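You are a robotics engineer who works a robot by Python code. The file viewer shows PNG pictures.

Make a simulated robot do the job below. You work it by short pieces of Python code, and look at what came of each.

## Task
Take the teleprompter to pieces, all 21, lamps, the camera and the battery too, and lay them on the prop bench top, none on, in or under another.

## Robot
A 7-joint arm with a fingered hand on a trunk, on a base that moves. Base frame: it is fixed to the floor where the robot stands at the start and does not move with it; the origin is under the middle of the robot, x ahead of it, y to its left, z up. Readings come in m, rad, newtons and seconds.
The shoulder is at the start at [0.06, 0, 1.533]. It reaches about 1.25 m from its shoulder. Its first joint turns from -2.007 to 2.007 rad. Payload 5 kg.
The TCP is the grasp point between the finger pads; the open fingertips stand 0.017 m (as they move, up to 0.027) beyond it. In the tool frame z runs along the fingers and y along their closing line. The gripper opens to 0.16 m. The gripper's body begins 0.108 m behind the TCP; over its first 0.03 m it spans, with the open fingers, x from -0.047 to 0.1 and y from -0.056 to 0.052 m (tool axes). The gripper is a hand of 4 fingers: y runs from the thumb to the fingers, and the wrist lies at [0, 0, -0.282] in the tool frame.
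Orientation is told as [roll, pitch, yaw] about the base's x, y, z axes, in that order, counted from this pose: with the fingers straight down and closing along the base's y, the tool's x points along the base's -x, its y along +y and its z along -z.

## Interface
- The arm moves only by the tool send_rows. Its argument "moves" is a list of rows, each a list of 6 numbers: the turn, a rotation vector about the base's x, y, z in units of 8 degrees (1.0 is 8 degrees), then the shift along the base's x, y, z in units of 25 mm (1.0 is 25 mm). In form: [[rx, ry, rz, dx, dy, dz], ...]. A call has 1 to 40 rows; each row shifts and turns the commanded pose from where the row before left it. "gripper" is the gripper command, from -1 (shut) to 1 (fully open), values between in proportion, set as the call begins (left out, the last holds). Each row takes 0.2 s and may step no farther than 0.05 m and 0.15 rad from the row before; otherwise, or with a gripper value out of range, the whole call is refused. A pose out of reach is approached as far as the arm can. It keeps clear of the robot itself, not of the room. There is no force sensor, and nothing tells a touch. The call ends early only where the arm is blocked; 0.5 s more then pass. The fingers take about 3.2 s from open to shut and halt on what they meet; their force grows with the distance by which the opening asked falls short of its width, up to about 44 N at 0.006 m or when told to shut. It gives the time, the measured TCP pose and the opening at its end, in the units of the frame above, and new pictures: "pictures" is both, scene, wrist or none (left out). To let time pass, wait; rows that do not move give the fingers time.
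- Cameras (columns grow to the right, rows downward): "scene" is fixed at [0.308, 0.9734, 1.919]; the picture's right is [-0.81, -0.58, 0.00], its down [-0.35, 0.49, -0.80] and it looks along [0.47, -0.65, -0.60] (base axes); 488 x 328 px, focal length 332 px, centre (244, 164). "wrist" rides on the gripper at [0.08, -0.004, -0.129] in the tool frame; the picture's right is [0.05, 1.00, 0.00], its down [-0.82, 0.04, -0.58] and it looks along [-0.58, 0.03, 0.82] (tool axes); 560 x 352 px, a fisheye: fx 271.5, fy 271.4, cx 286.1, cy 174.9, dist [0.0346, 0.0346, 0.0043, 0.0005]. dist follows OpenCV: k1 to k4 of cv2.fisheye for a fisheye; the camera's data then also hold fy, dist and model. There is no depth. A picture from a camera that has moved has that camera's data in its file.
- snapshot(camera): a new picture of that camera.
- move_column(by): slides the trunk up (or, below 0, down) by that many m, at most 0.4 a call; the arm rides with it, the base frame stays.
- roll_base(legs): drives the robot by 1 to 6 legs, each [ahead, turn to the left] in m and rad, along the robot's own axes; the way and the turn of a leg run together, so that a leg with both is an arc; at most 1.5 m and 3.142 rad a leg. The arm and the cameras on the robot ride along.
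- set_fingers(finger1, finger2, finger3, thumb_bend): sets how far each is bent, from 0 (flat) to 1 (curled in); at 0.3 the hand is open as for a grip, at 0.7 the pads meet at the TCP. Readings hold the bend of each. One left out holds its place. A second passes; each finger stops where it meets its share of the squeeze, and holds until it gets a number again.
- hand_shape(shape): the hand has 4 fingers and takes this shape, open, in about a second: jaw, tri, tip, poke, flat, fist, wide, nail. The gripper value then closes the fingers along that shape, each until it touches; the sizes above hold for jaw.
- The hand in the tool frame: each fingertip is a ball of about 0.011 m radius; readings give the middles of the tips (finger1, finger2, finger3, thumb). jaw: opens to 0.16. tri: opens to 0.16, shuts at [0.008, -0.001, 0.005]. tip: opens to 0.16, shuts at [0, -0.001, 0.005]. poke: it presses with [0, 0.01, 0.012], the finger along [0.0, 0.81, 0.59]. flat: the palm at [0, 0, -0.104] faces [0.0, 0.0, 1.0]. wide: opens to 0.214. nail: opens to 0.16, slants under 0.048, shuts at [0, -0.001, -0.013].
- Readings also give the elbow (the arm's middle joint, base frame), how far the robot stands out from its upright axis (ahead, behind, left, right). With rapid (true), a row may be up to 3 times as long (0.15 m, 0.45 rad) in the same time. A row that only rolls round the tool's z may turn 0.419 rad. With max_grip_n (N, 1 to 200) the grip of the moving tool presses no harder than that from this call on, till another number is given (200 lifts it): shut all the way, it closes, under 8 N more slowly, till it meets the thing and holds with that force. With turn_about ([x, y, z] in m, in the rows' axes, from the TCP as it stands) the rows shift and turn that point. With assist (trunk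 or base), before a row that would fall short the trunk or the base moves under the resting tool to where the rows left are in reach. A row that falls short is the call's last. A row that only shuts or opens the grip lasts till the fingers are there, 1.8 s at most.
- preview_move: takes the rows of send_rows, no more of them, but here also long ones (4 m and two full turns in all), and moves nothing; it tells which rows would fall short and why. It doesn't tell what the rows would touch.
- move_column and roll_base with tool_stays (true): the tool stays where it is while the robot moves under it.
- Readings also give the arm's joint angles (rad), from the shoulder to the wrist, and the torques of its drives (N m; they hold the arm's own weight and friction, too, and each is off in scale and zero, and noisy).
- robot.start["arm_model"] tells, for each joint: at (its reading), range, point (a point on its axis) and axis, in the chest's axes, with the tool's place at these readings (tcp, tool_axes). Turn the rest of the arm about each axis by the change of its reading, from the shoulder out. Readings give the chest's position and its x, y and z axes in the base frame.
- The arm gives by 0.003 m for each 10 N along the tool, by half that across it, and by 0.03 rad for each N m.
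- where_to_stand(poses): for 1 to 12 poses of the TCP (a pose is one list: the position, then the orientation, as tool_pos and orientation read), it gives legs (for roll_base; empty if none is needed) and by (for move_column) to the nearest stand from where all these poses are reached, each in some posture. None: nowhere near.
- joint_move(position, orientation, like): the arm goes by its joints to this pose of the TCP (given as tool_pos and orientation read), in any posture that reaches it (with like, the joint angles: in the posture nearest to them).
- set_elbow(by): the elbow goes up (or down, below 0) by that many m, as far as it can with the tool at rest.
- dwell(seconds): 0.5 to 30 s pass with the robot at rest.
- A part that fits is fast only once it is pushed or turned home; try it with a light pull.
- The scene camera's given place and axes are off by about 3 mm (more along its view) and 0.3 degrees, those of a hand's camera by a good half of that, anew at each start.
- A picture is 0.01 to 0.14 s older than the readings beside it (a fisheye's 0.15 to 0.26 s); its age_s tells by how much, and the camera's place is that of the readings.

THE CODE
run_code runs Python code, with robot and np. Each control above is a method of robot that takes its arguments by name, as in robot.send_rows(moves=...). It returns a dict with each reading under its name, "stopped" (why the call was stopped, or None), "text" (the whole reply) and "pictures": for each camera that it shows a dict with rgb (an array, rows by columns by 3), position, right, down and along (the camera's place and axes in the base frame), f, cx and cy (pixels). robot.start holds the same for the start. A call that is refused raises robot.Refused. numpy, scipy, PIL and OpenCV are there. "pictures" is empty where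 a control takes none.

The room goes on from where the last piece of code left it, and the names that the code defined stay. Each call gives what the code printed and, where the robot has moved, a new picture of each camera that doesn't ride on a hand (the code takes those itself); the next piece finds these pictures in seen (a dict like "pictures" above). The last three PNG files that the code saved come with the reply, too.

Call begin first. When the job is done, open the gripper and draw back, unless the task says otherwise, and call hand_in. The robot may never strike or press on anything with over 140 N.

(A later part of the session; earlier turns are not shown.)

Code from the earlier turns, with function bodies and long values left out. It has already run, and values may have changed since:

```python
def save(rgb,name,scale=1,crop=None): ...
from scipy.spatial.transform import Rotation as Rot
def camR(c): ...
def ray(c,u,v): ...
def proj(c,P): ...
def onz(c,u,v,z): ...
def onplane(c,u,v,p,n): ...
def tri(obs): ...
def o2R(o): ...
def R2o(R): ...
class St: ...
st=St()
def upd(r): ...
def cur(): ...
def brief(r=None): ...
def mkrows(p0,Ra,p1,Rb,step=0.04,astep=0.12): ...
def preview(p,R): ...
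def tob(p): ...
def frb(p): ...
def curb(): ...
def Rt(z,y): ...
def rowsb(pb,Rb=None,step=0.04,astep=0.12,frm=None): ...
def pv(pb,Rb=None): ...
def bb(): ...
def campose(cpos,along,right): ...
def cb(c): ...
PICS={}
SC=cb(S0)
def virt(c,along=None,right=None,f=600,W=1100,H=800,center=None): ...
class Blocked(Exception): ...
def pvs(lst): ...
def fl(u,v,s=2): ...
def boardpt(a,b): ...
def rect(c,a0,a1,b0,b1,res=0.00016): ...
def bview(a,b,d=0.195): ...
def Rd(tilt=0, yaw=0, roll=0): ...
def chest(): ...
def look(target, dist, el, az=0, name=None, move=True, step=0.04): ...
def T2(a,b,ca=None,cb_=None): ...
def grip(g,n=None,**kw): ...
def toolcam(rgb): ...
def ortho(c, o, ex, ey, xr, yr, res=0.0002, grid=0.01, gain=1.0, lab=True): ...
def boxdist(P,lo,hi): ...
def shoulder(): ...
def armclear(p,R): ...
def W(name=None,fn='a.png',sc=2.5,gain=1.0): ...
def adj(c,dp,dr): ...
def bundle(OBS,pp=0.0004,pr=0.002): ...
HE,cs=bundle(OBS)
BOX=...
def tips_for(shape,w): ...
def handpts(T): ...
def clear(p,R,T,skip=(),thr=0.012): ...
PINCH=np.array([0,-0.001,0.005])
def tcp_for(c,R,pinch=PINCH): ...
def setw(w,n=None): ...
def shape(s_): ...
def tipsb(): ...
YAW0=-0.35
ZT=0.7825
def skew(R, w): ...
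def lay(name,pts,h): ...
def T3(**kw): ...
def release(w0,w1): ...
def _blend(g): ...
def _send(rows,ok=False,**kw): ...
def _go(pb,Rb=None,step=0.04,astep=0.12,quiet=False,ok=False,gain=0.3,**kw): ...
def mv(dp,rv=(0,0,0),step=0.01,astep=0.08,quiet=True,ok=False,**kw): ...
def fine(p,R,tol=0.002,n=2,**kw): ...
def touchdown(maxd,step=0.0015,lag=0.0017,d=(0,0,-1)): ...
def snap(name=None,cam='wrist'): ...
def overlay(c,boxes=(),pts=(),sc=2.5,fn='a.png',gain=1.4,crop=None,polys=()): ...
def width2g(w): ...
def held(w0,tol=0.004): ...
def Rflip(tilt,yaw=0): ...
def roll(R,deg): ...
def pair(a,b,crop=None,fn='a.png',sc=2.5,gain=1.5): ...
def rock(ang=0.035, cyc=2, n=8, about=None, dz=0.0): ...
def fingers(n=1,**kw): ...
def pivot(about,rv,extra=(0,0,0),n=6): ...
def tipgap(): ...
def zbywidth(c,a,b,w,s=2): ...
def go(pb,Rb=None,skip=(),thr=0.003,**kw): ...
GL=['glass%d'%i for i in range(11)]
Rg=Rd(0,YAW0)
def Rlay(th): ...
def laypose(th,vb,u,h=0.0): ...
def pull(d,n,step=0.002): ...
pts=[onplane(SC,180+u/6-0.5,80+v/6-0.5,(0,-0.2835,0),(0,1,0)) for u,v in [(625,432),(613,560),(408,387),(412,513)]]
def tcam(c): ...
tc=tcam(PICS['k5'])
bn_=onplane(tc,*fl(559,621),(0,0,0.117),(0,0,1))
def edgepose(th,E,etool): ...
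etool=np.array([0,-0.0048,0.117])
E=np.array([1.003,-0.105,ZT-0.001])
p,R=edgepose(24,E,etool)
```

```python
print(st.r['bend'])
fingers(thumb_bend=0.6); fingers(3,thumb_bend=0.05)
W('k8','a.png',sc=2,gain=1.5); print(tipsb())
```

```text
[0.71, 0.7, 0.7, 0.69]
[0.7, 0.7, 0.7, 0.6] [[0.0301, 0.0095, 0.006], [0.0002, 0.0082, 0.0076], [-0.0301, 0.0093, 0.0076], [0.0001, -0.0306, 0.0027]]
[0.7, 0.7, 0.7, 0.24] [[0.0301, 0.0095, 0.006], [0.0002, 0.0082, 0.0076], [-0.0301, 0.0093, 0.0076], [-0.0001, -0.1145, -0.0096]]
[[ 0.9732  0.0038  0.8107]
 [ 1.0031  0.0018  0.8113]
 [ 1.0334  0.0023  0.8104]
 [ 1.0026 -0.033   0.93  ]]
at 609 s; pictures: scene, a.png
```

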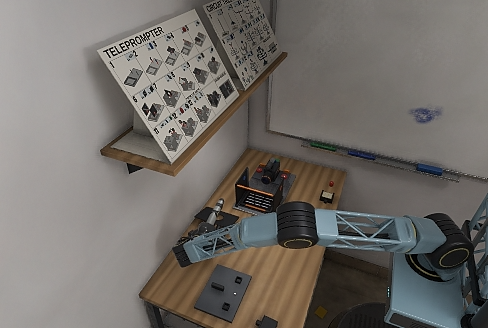

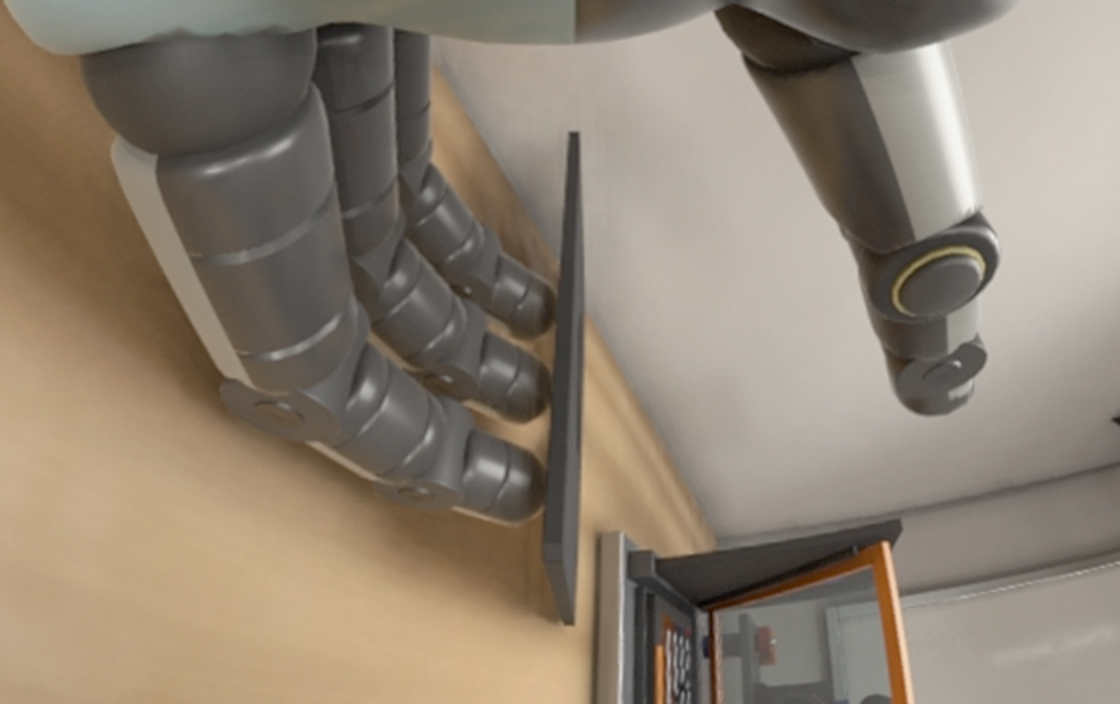

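```python
from scipy.optimize import brentq
def rollout(th0,d0,Lplate,zt,th1=88,thlow=50,n=32,r=0.0105,zc=0.012):
    p0,R0_=st.cmd; Ct=np.mean(np.array(st.r['fingertips'])[:3],0); C0=p0+R0_@Ct
    al0=brentq(lambda a:d0*np.sin(a)-r*np.cos(a)-(C0[2]-zt),0,1); Ev=C0[1]-d0*np.cos(al0)-r*np.sin(al0)
    out=[]
    for th in np.linspace(th0,th1,n+1)[1:]:
        cz=C0[2]+(zt+zc-C0[2])*min(1,(th-th0)/(thlow-th0)); al=al0
        for _ in range(20):
            d=d0+r*(np.radians(th-th0)+al0-al); b=max(0,(d-Lplate)/r); d=min(d,Lplate)
            al=brentq(lambda a:d*np.sin(a)-r*np.cos(a+b)-(cz-zt),0,1)
        C=np.array([C0[0],Ev+d*np.cos(al)+r*np.sin(al+b),cz]); R=Rot.from_rotvec([np.radians(th-th0),0,0]).as_matrix()@R0_
        out.append((C-R@Ct,R,th,np.degrees(al),np.degrees(al+b)))
    return out
def follow(path):
    rows=[]; frm=st.cmd
    for x in path: rows+=rowsb(x[0],x[1],frm=frm); frm=(x[0],x[1])
    return _send(rows)
path=rollout(24,0.111,0.120,0.7807)
for x in path[::4]+path[-1:]: print(x[0],np.round(x[2:],1),clear(x[0],x[1],np.array(st.r['fingertips']),thr=0.006))
follow(path[:14]); bb(); print(tipsb()[:3]); W('k9','a.png',sc=2,gain=1.5)
```

```text
[1.003  0.0046 0.8194] [26.  19.6 19.6] []
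[1.003  0.0062 0.8144] [34.  16.6 16.6] []
[1.003  0.0075 0.8093] [42.  13.7 13.7] [('table', 'f3.0', 3.8)]
[1.003  0.0086 0.8039] [50.  10.9 10.9] [('table', 'f3.0', -1.4)]
[1.003  0.0085 0.8035] [58.  10.8 10.8] [('table', 'f3.0', -1.4)]
[1.003  0.0085 0.8028] [66.  10.7 13.2] [('table', 'f3.0', -1.4)]
[1.003  0.0087 0.802 ] [74.  10.5 21.2] [('table', 'f3.0', -1.4)]
[1.003  0.0089 0.8009] [82.  10.2 29.2] [('table', 'f3.0', -1.4)]
[1.003  0.0091 0.8001] [88.   9.9 35.2] [('table', 'f3.0', -1.3)]
t 612.6 P [1.0038 0.0097 0.8034] z [ 0.002 -0.622 -0.783] y [ 0.001  0.783 -0.622] w 0.1136 stop None q [-0.35  1.05 -0.22  1.25 -0.53  1.08 -1.03] elb [0.63 0.14 1.29]
[[0.9737 0.0134 0.7927]
 [1.0036 0.0114 0.7923]
 [1.0339 0.0123 0.7917]]
at 613 s; pictures: scene, a.png
```

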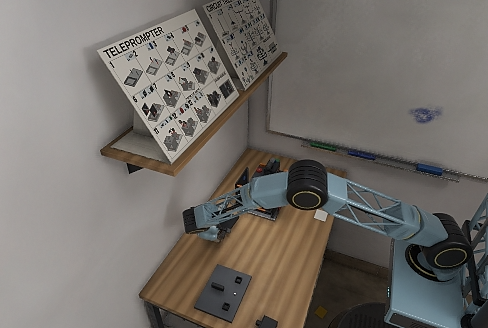

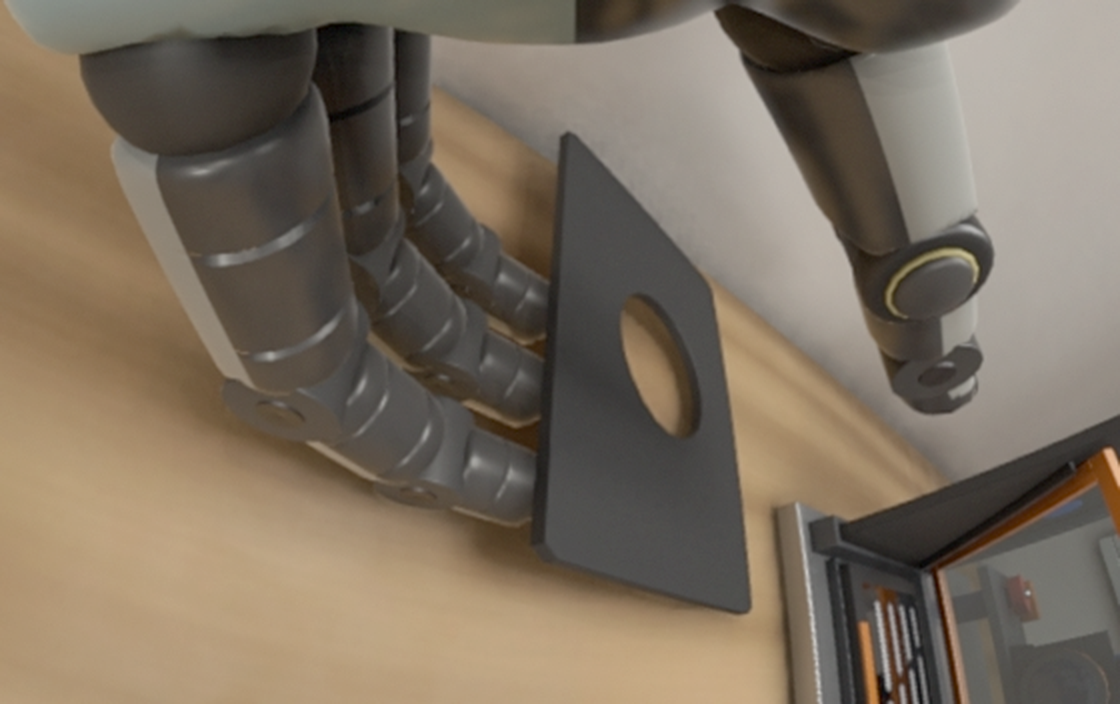

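```python
follow([(x[0]+np.array([0,0.004*(i+1)/18,0.0003]),x[1]) for i,x in enumerate(path[14:])]); bb(); W('k10','a.png',sc=1.6,gain=1.5)
mv((0,0.008,0),step=0.001); W('k11','b.png',sc=1.6,gain=1.5)
mv((0,0.012,0),step=0.001); W('k12','c.png',sc=1.6,gain=1.5)
```

```text
t 617.2 P [1.0018 0.0144 0.8006] z [ 0.003 -0.042 -0.999] y [ 0.     0.999 -0.042] w 0.1135 stop None q [ 0.05  0.93  0.14  1.34 -0.2   0.88 -1.4 ] elb [ 0.62 -0.02  1.35]
at 623 s; pictures: scene, a.png, b.png, c.png
```

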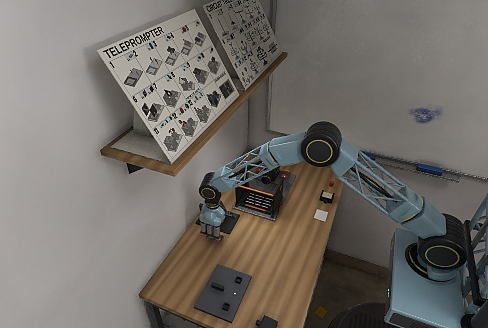

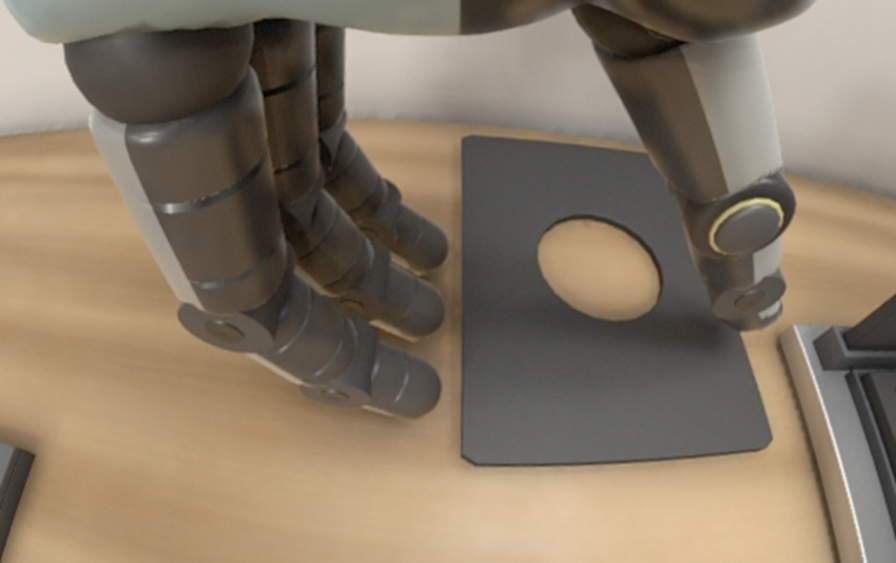

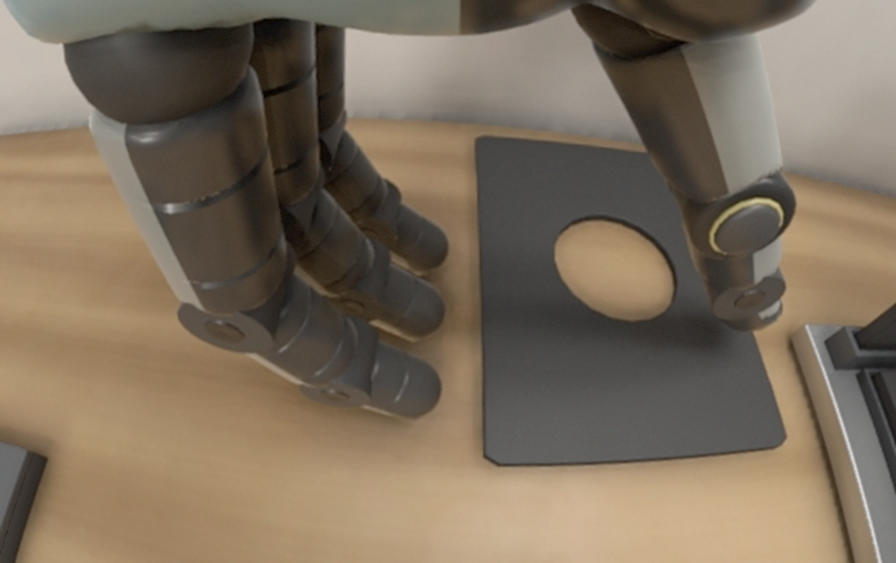

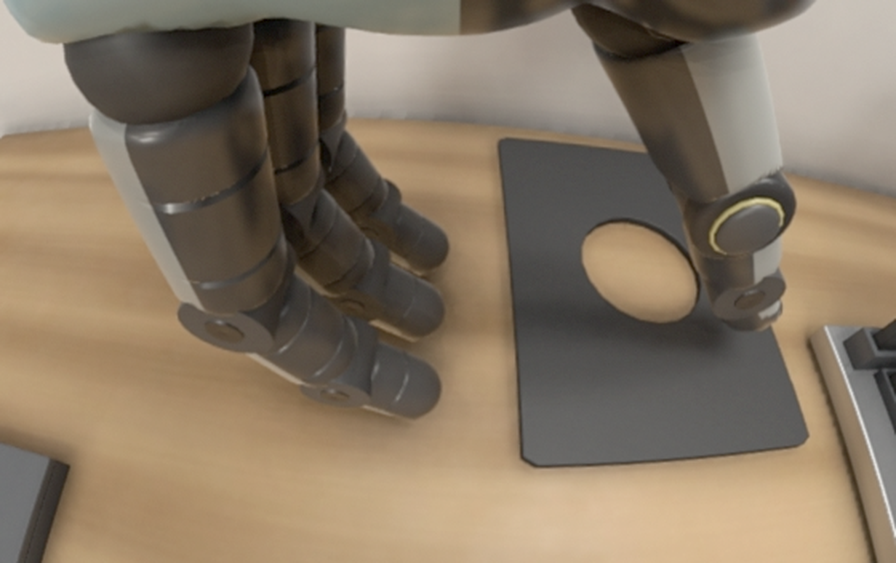

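```python
c=PICS['k12']; lay('back_',[onz(c,*fl(u,v,1.6),0.786) for u,v in [(499,139),(523,464),(809,440)]],0.005)
mv((0,0.0,0.08),step=0.02); shape('jaw'); 
go((0.9,0.0,0.97),Rlay(60)); setw(0.03)
sl=np.array([0,0.7071,0.7071]); nr=np.array([0,-0.7071,0.7071])
top0=np.array([0.897,-0.1625,0.928])
Rg=Rot.from_euler('z',YAW0,degrees=True).as_matrix()@Rlay(45)
go(top0+sl*0.06+[-0.04,0,0],Rg); c=W('g0','a.png',gain=1.5)
go(top0+sl*0.035+[0.02,0,0],Rg); c=W('g1','b.png',gain=1.5)
```

```text
back_ [[0.951, -0.121, 0.782], [1.122, 0.007, 0.788]]
t 627.1 P [0.9006 0.0006 0.9716] z [ 0.003 -0.501 -0.865] y [ 0.002  0.865 -0.501] w 0.1596 stop None q [-0.27  0.63 -0.1   1.6  -0.52  1.08 -1.08] elb [0.51 0.08 1.46]
t 632.2 P [ 0.8562 -0.1184  0.9712] z [-0.006 -0.704 -0.71 ] y [ 0.006  0.71  -0.704] w 0.0305 stop None q [-0.31  0.61 -0.24  1.78 -0.77  1.03 -0.96] elb [0.51 0.08 1.47]
t 633.6 P [ 0.9176 -0.1379  0.9505] z [-0.01  -0.71  -0.705] y [ 0.01   0.704 -0.71 ] w 0.0305 stop None q [-0.26  0.73 -0.24  1.61 -0.75  1.05 -1.02] elb [0.55 0.08 1.43]
at 634 s; pictures: scene, a.png, b.png
```

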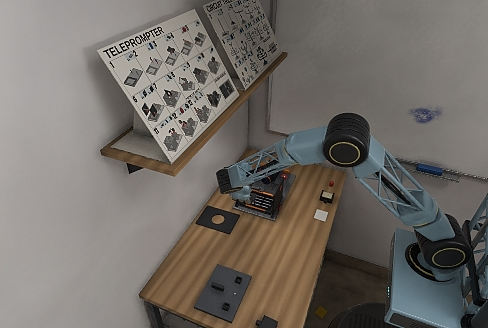

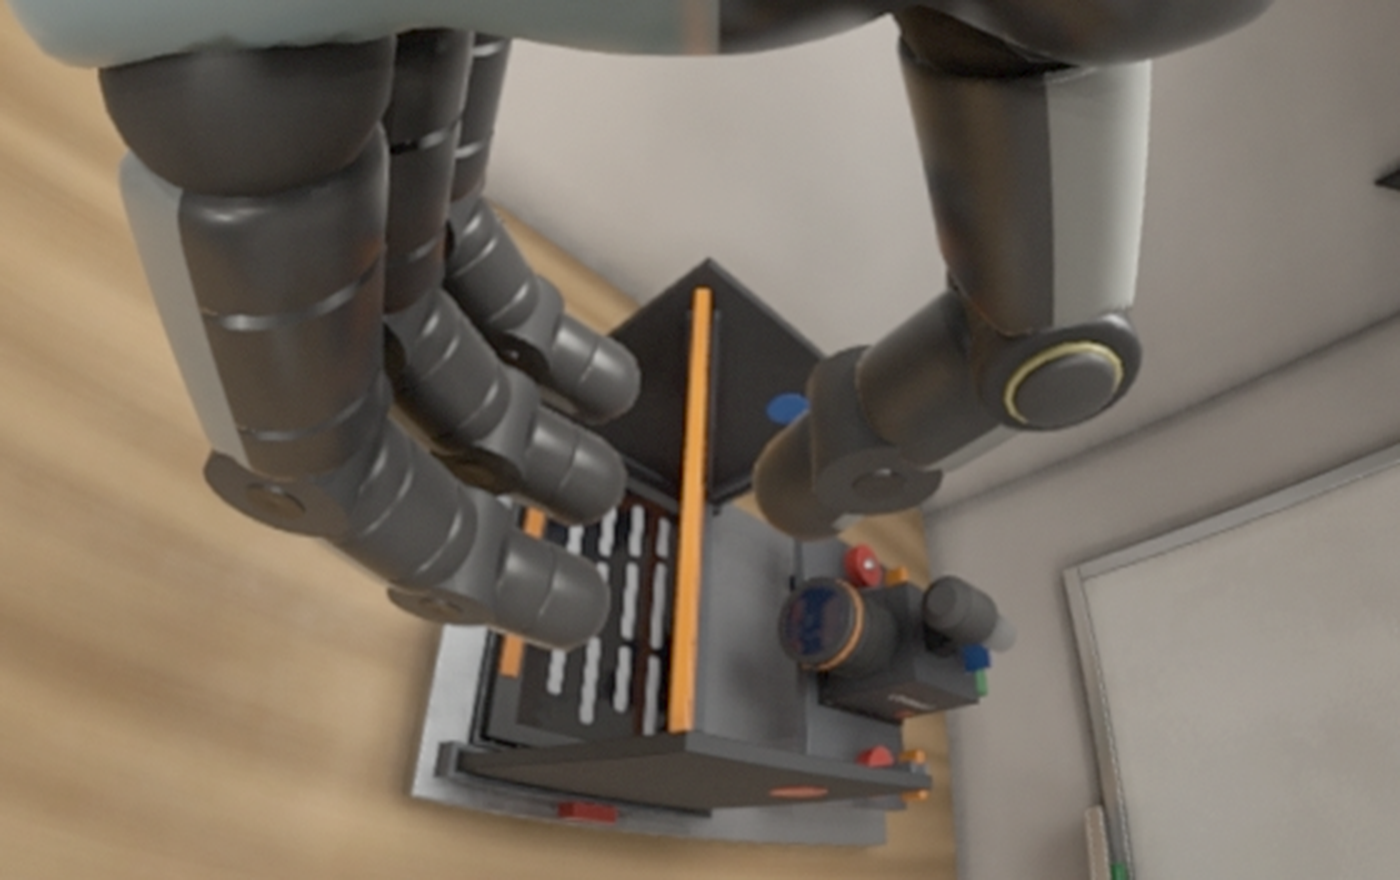

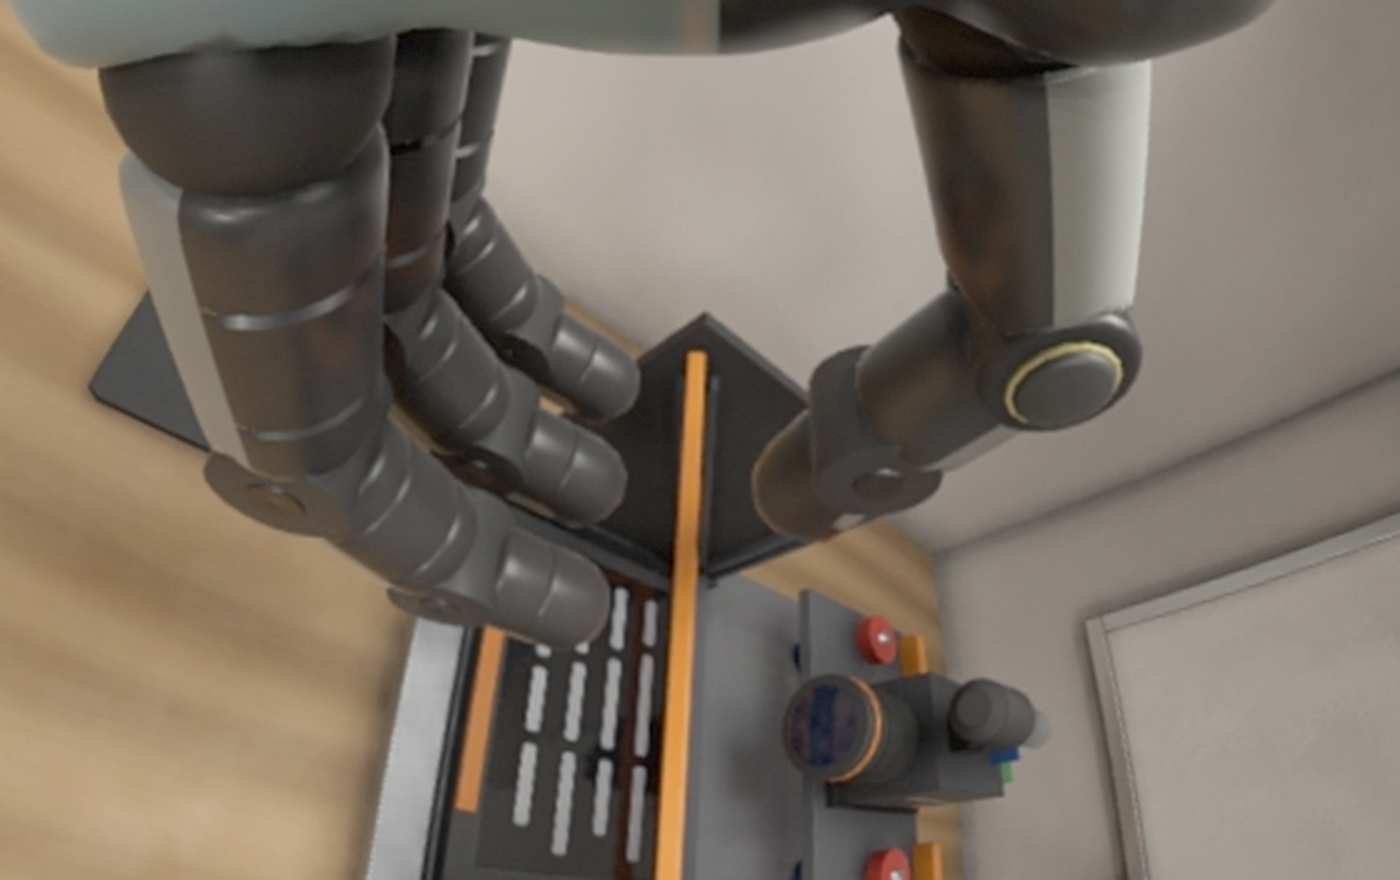

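```python
far,e=T3(g0=(702,289),g1=(696,352),h0=(568,219),k5=(755*1.25,448*1.25)); print(far,e)
print('side corner',T3(g0=(709,258),g1=(706,312),h0=(555,192),k5=(762*1.25,431*1.25)))
near=onplane(PICS['g0'],*fl(680,728,2.5),far,sl); print(near)
mid=(far+near)/2; mid[0]=0.897; print(mid,(mid-top0)@sl,(mid-top0)@nr)
cg=mid-sl*0.0075; pg=tcp_for(cg,Rg)
print(clear(pg,Rg,np.array(st.r['fingertips']),skip=GL))
go(pg+sl*0.03,Rg,quiet=True); fine(pg,Rg,step=0.008,skip=GL)
overlay(snap('g2'),[],list(tipsb())+[far,near,mid],fn='a.png',gain=1.5,sc=2)
```

```text
[ 0.986  -0.1638  0.926 ] [0.0008, 0.0008, 0.0007, 0.0005]
side corner (array([ 0.9935, -0.1581,  0.9355]), [0.0006, 0.0006, 0.0014, 0.0012])
[ 0.8117 -0.1638  0.926 ]
[ 0.897  -0.1638  0.926 ] -0.002333430000000057 -0.0005043074327879943
[]
t 635.8 P [ 0.8963 -0.165   0.9245] z [-0.004 -0.71  -0.704] y [ 0.009  0.704 -0.71 ] w 0.0305 stop None q [-0.24  0.73 -0.26  1.69 -0.78  0.96 -0.98] elb [0.55 0.07 1.43]
at 636 s; pictures: scene, a.png
```

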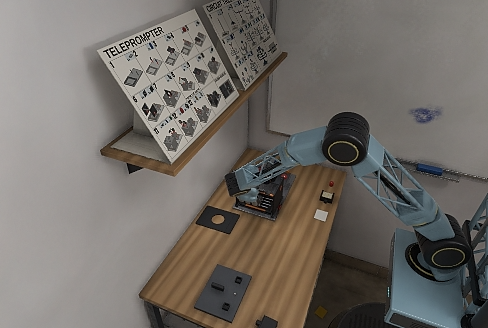

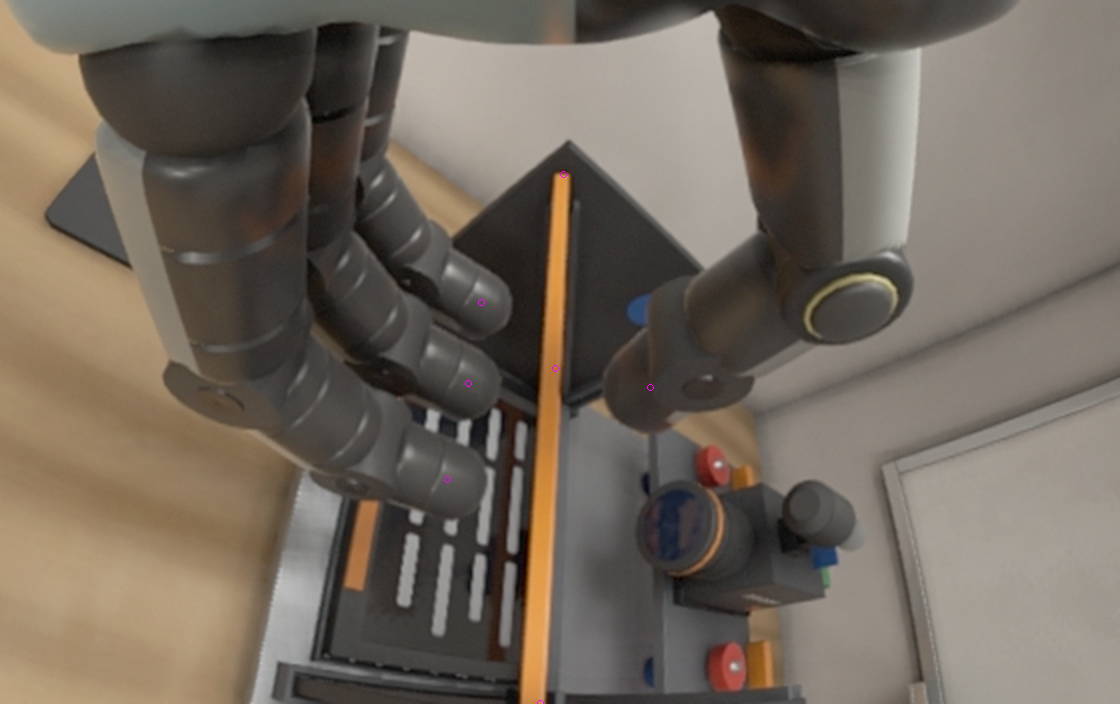

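```python
print(setw(0,22),tipgap()); g0=tipgap(); print(st.r['fingertips']); snap('g3')
pull(sl,6); snap('g4')
overlay(PICS['g4'],['sideN','sideF','base'],fn='a.png',gain=1.5,sc=2)
```

```text
0.0014 0.0232
[[0.0309, 0.01, 0.0058], [0.0006, 0.0102, 0.0063], [-0.0301, 0.0098, 0.0063], [0.0003, -0.013, 0.0027]]
lag mm [-0.1, 0.7, 0.3, 0.2, 0.1, 1.4] w 0.0015
at 643 s; pictures: scene, a.png
```

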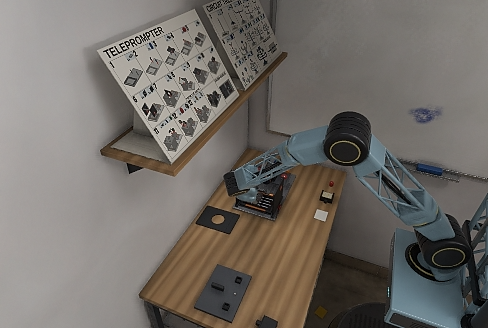

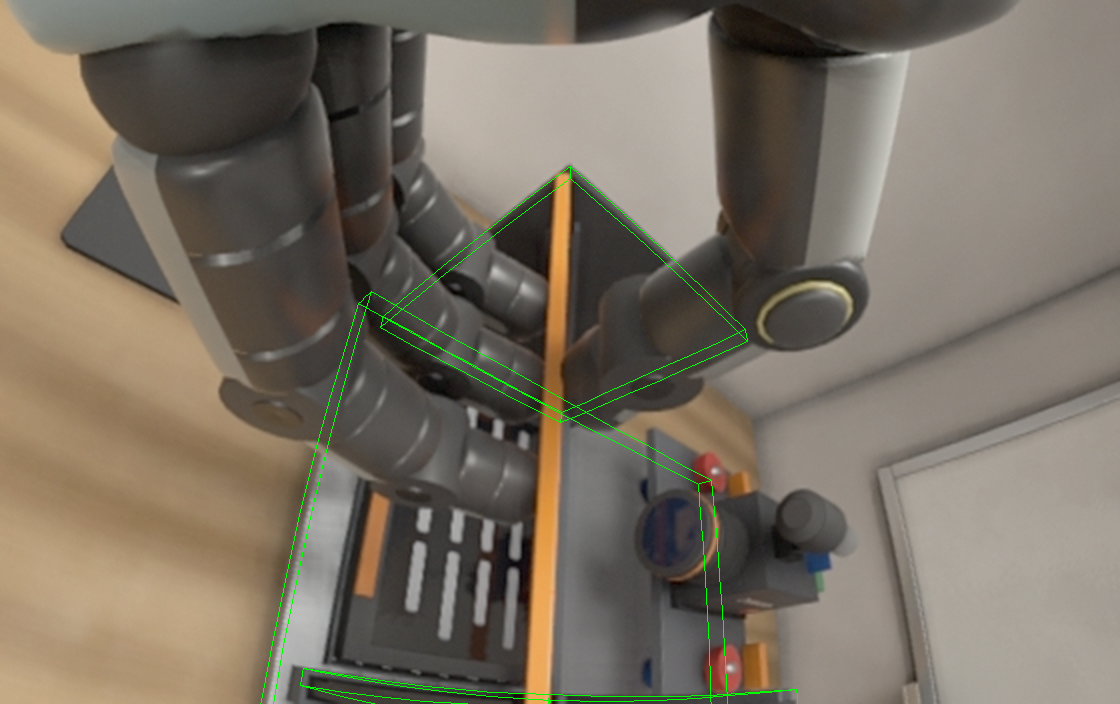

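```python
pivot(st.cmd[0]+st.cmd[1]@PINCH,(np.radians(2.5),0,0),n=2)
for k_ in range(3):
    pull(sl,4,0.012)
    if abs(tipgap()-g0)>0.002 or np.linalg.norm(curb()[0]-st.cmd[0])>0.0035: raise Blocked('check')
    if k_==1: overlay(snap('g5'),['sideN','sideF','base'],fn='a.png',gain=1.5,sc=1.8)
overlay(snap('g6'),['sideN','sideF','base'],fn='b.png',gain=1.5,sc=1.8); bb()
save(snap(cam='scene')['rgb'][110:240,170:330],'c.png',6)
```

```text
lag mm [-1.2, 2.1, 1.1, 1.4] w 0.0015
lag mm [0.5, 1.5, 1.2, 0.8] w 0.0015
lag mm [0.9, 1.2, 1.4, 1.4] w 0.001
t 654.2 P [ 0.8974 -0.0556  1.0328] z [-0.005 -0.677 -0.736] y [-0.002  0.736 -0.677] w 0.001 stop None q [-0.32  0.6  -0.18  1.59 -0.68  1.2  -1.07] elb [0.5  0.09 1.47]
at 655 s; pictures: scene, a.png, b.png, c.png
```

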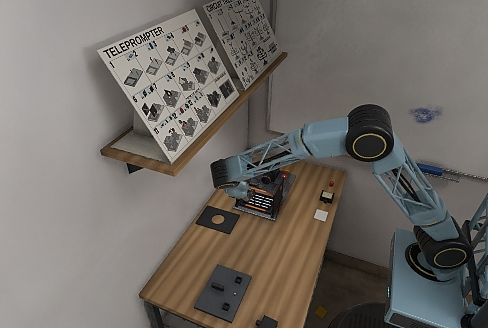

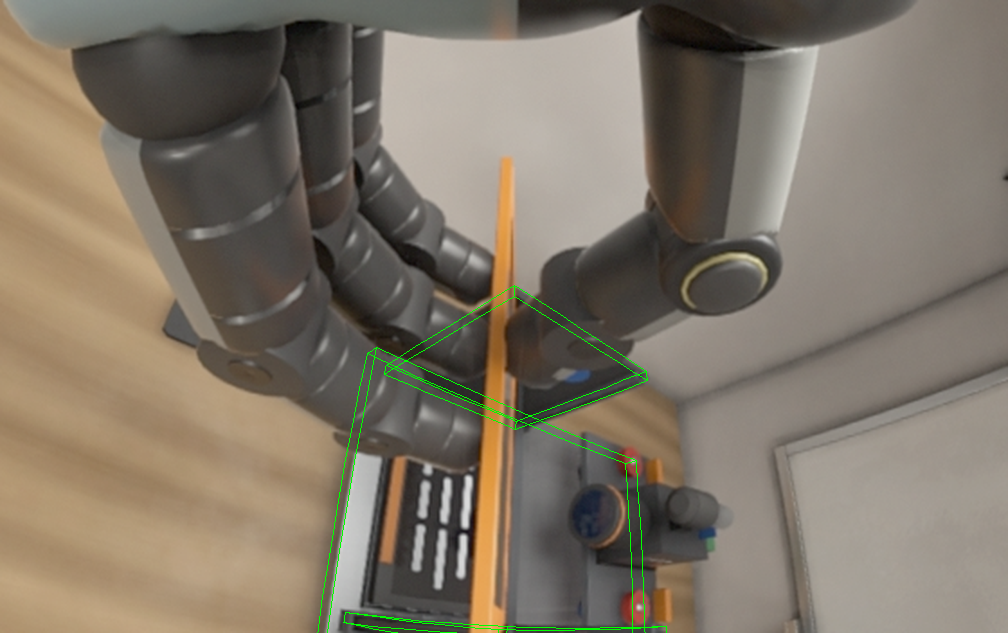

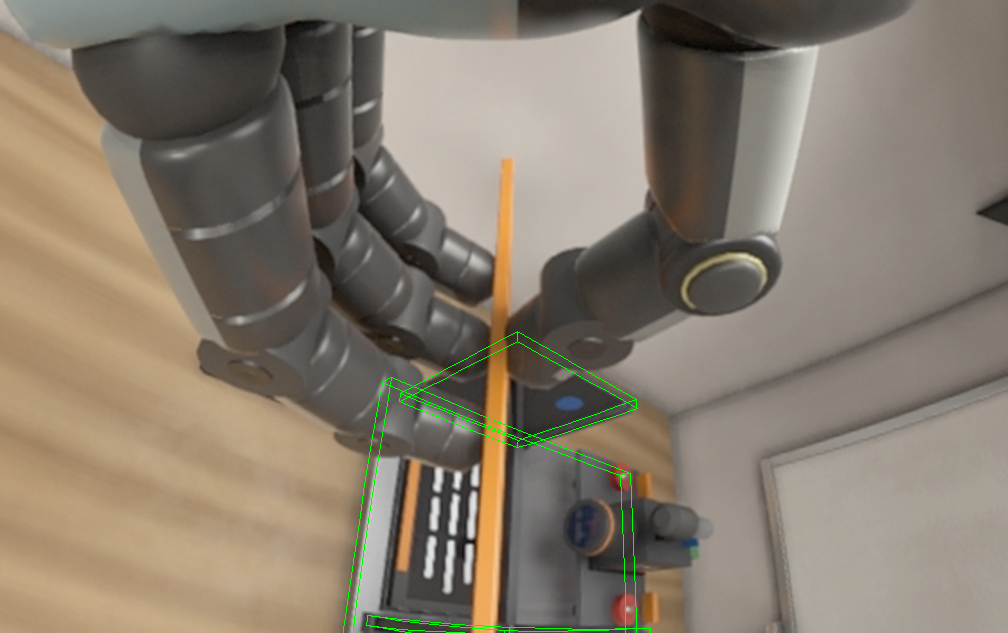

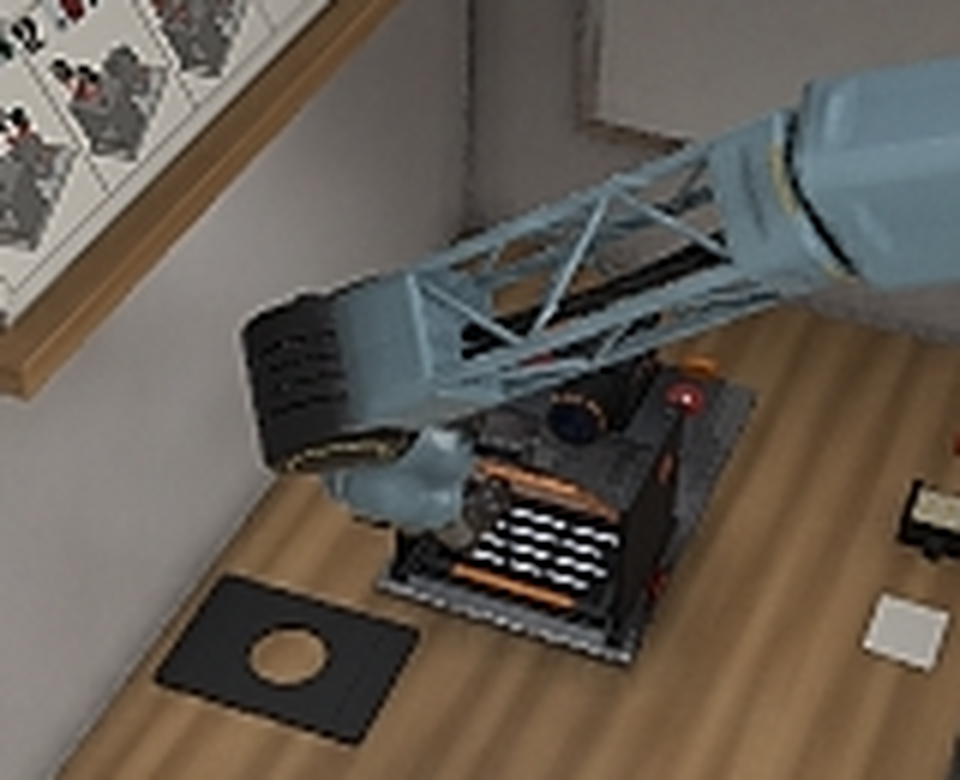

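```python
c=snap('g_a'); W('g_a','a.png',2.0,1.3)
s=snap('s_a','scene')
from PIL import Image
im=Image.fromarray(s['rgb']); im.resize((im.width*3,im.height*3),Image.LANCZOS).save('b.png')
print(curb(), tipgap(), g0)
print(armclear(*st.cmd), armclear(st.cmd[0]+0.03*sl,st.cmd[1]))
```

```text
(array([ 0.8974, -0.0556,  1.0328]), array([[-1.    , -0.0019, -0.005 ],
       [ 0.002 ,  0.7358, -0.6772],
       [ 0.005 , -0.6772, -0.7358]])) 0.023100000000000002 0.0232
(0.078, 0.208) (0.061, 0.208)
at 656 s; pictures: scene, a.png, b.png
```

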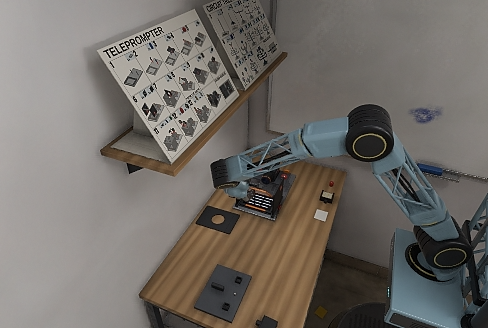

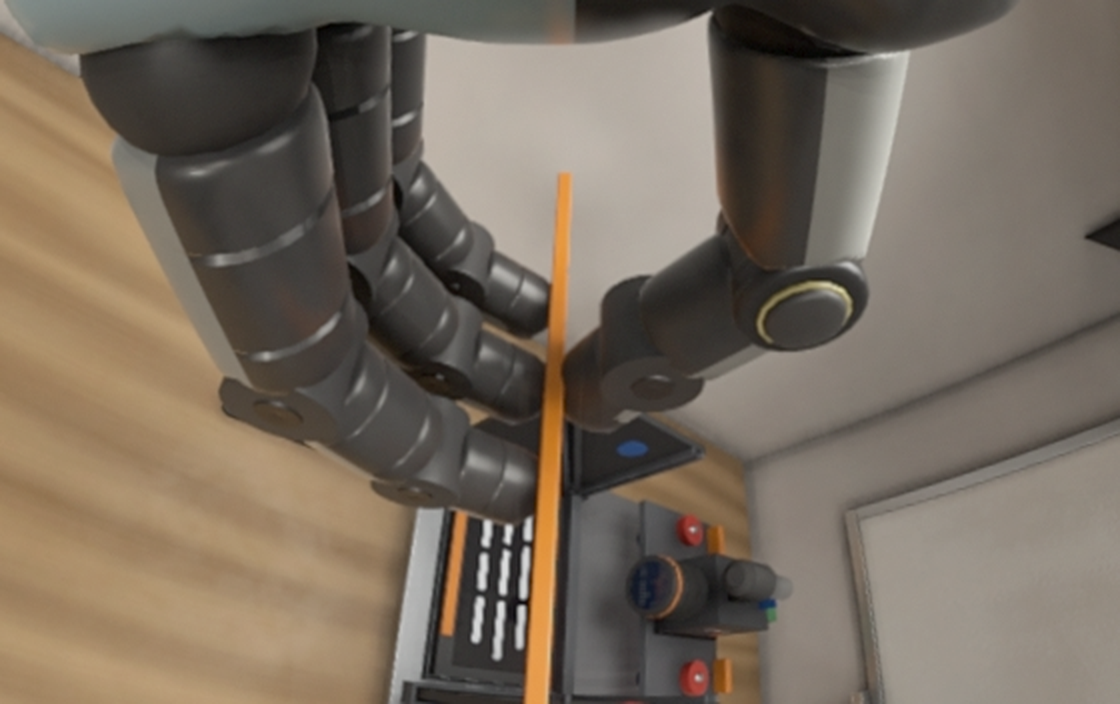

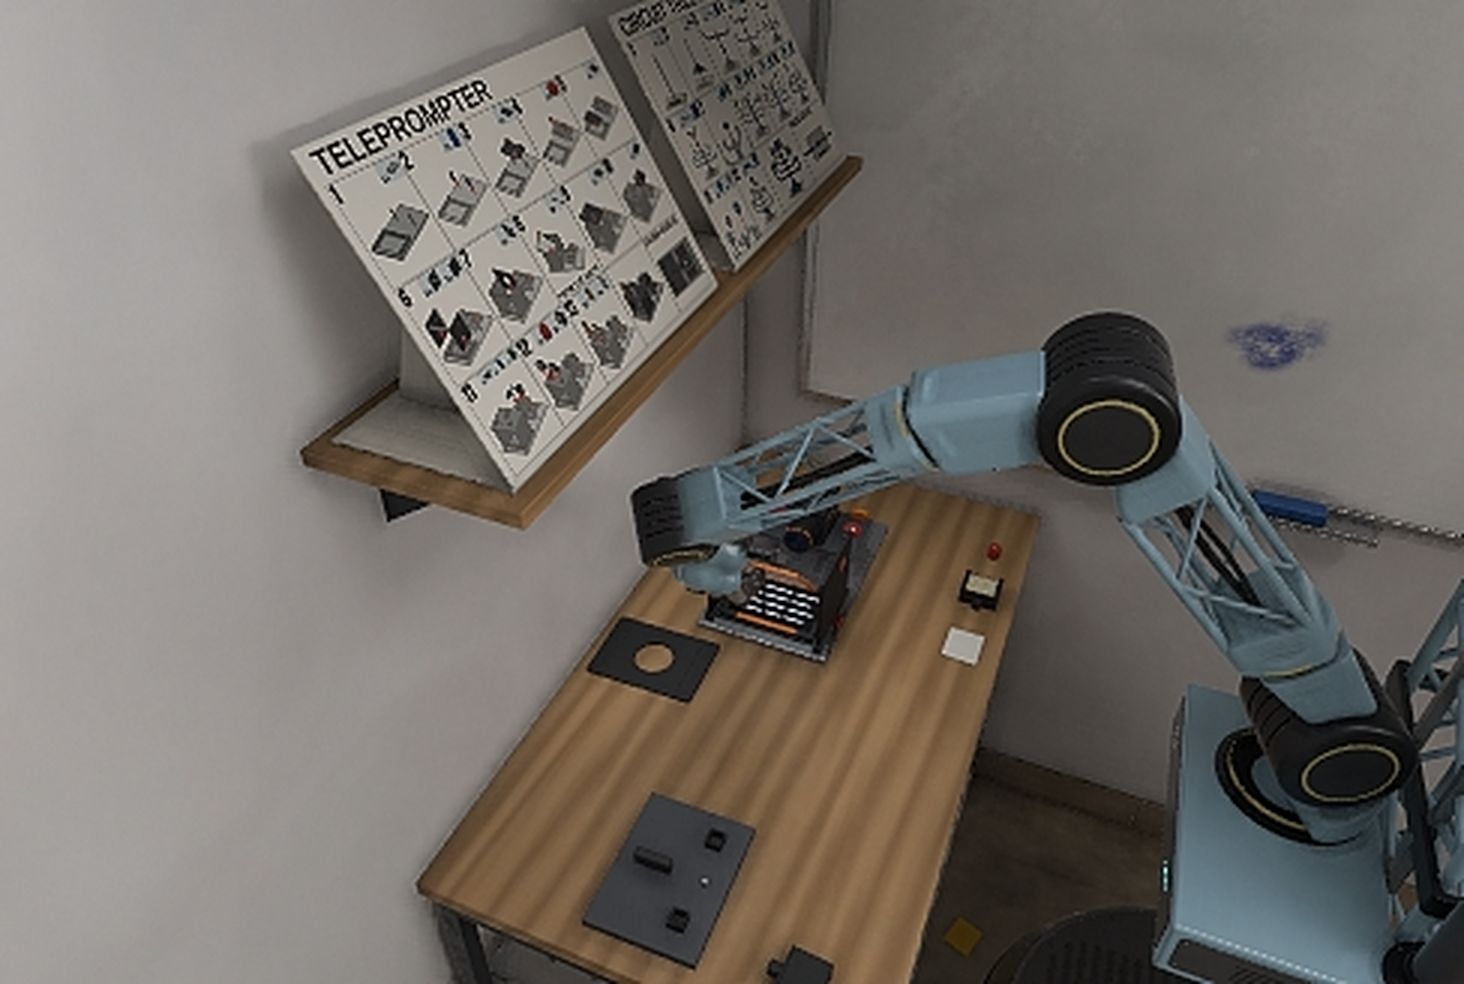

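```python
for k in [k for k in BOX if k.startswith('glass')]: del BOX[k]
pull(sl,6,0.005)
print(tipgap())
mv((0,0.04,0),step=0.008)
print(tipgap(),armclear(*st.cmd))
W('g_b','a.png',2.0,1.3)
def SS(name=None,fn='b.png',crop=None,sc=3):
    s=snap(name,'scene'); im=Image.fromarray(s['rgb'])
    if crop: im=im.crop(crop)
    im.resize((int(im.width*sc),int(im.height*sc)),Image.LANCZOS).save(fn); return s
SS('s_b',crop=(170,130,350,260),sc=6)
bb()
```

```text
lag mm [1.9, 1.5, 0.8, 1.3, 2.6, 0.1] w 0.0014
0.023100000000000002
0.023100000000000002 (0.061, 0.207)
t 662.0 P [0.8967 0.006  1.0533] z [-0.006 -0.676 -0.736] y [-0.     0.736 -0.676] w 0.0014 stop None q [-0.39  0.61 -0.16  1.53 -0.65  1.3  -1.04] elb [0.5  0.11 1.47]
at 662 s; pictures: scene, a.png, b.png
```

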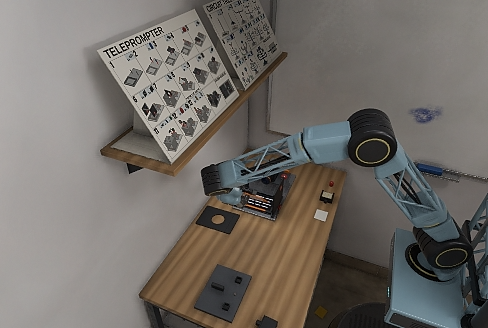

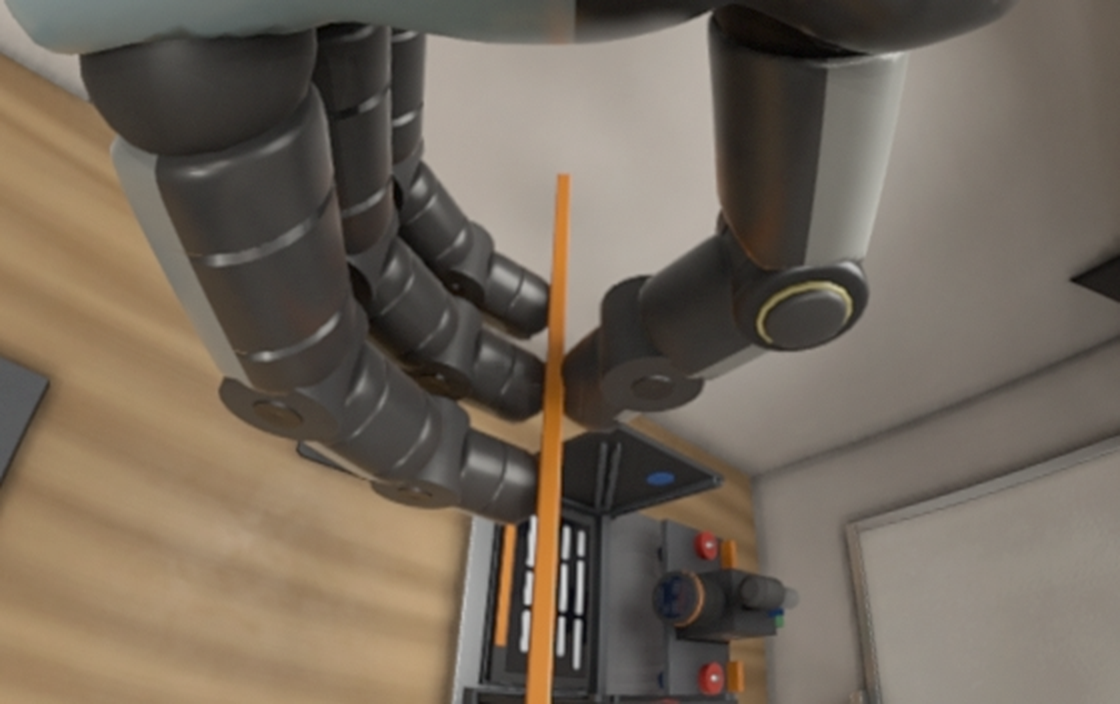

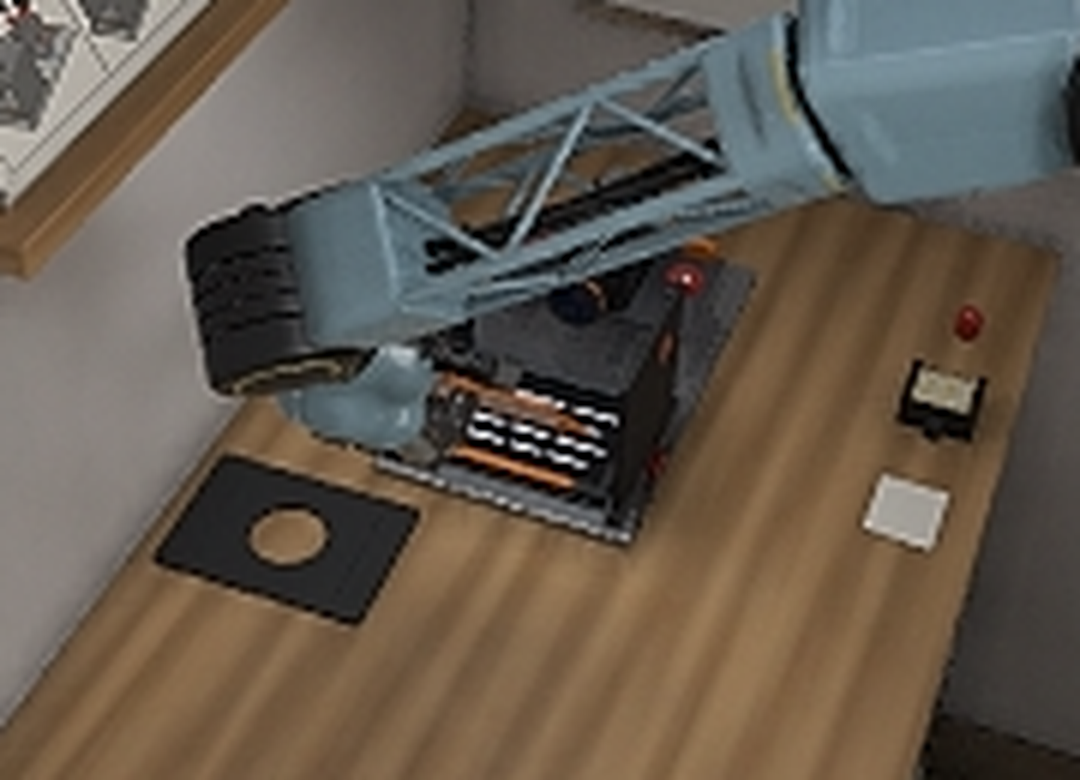

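```python
go((0.66,0.03,1.06),step=0.015,quiet=True); print(tipgap())
go((0.66,-0.03,1.03),Rlay(22),step=0.012,astep=0.04,quiet=True); print(tipgap())
W('g_c','a.png',2.0,1.3)
SS('s_c',crop=(200,130,380,260),sc=6)
bb()
```

```text
0.023100000000000002
0.023100000000000002
t 669.5 P [ 0.6602 -0.0291  1.0282] z [ 0.001 -0.925 -0.38 ] y [-0.004  0.38  -0.925] w 0.0013 stop None q [-0.62  0.45 -0.17  2.17 -0.94  1.4  -0.5 ] elb [0.41 0.14 1.51]
at 669 s; pictures: scene, a.png, b.png
```

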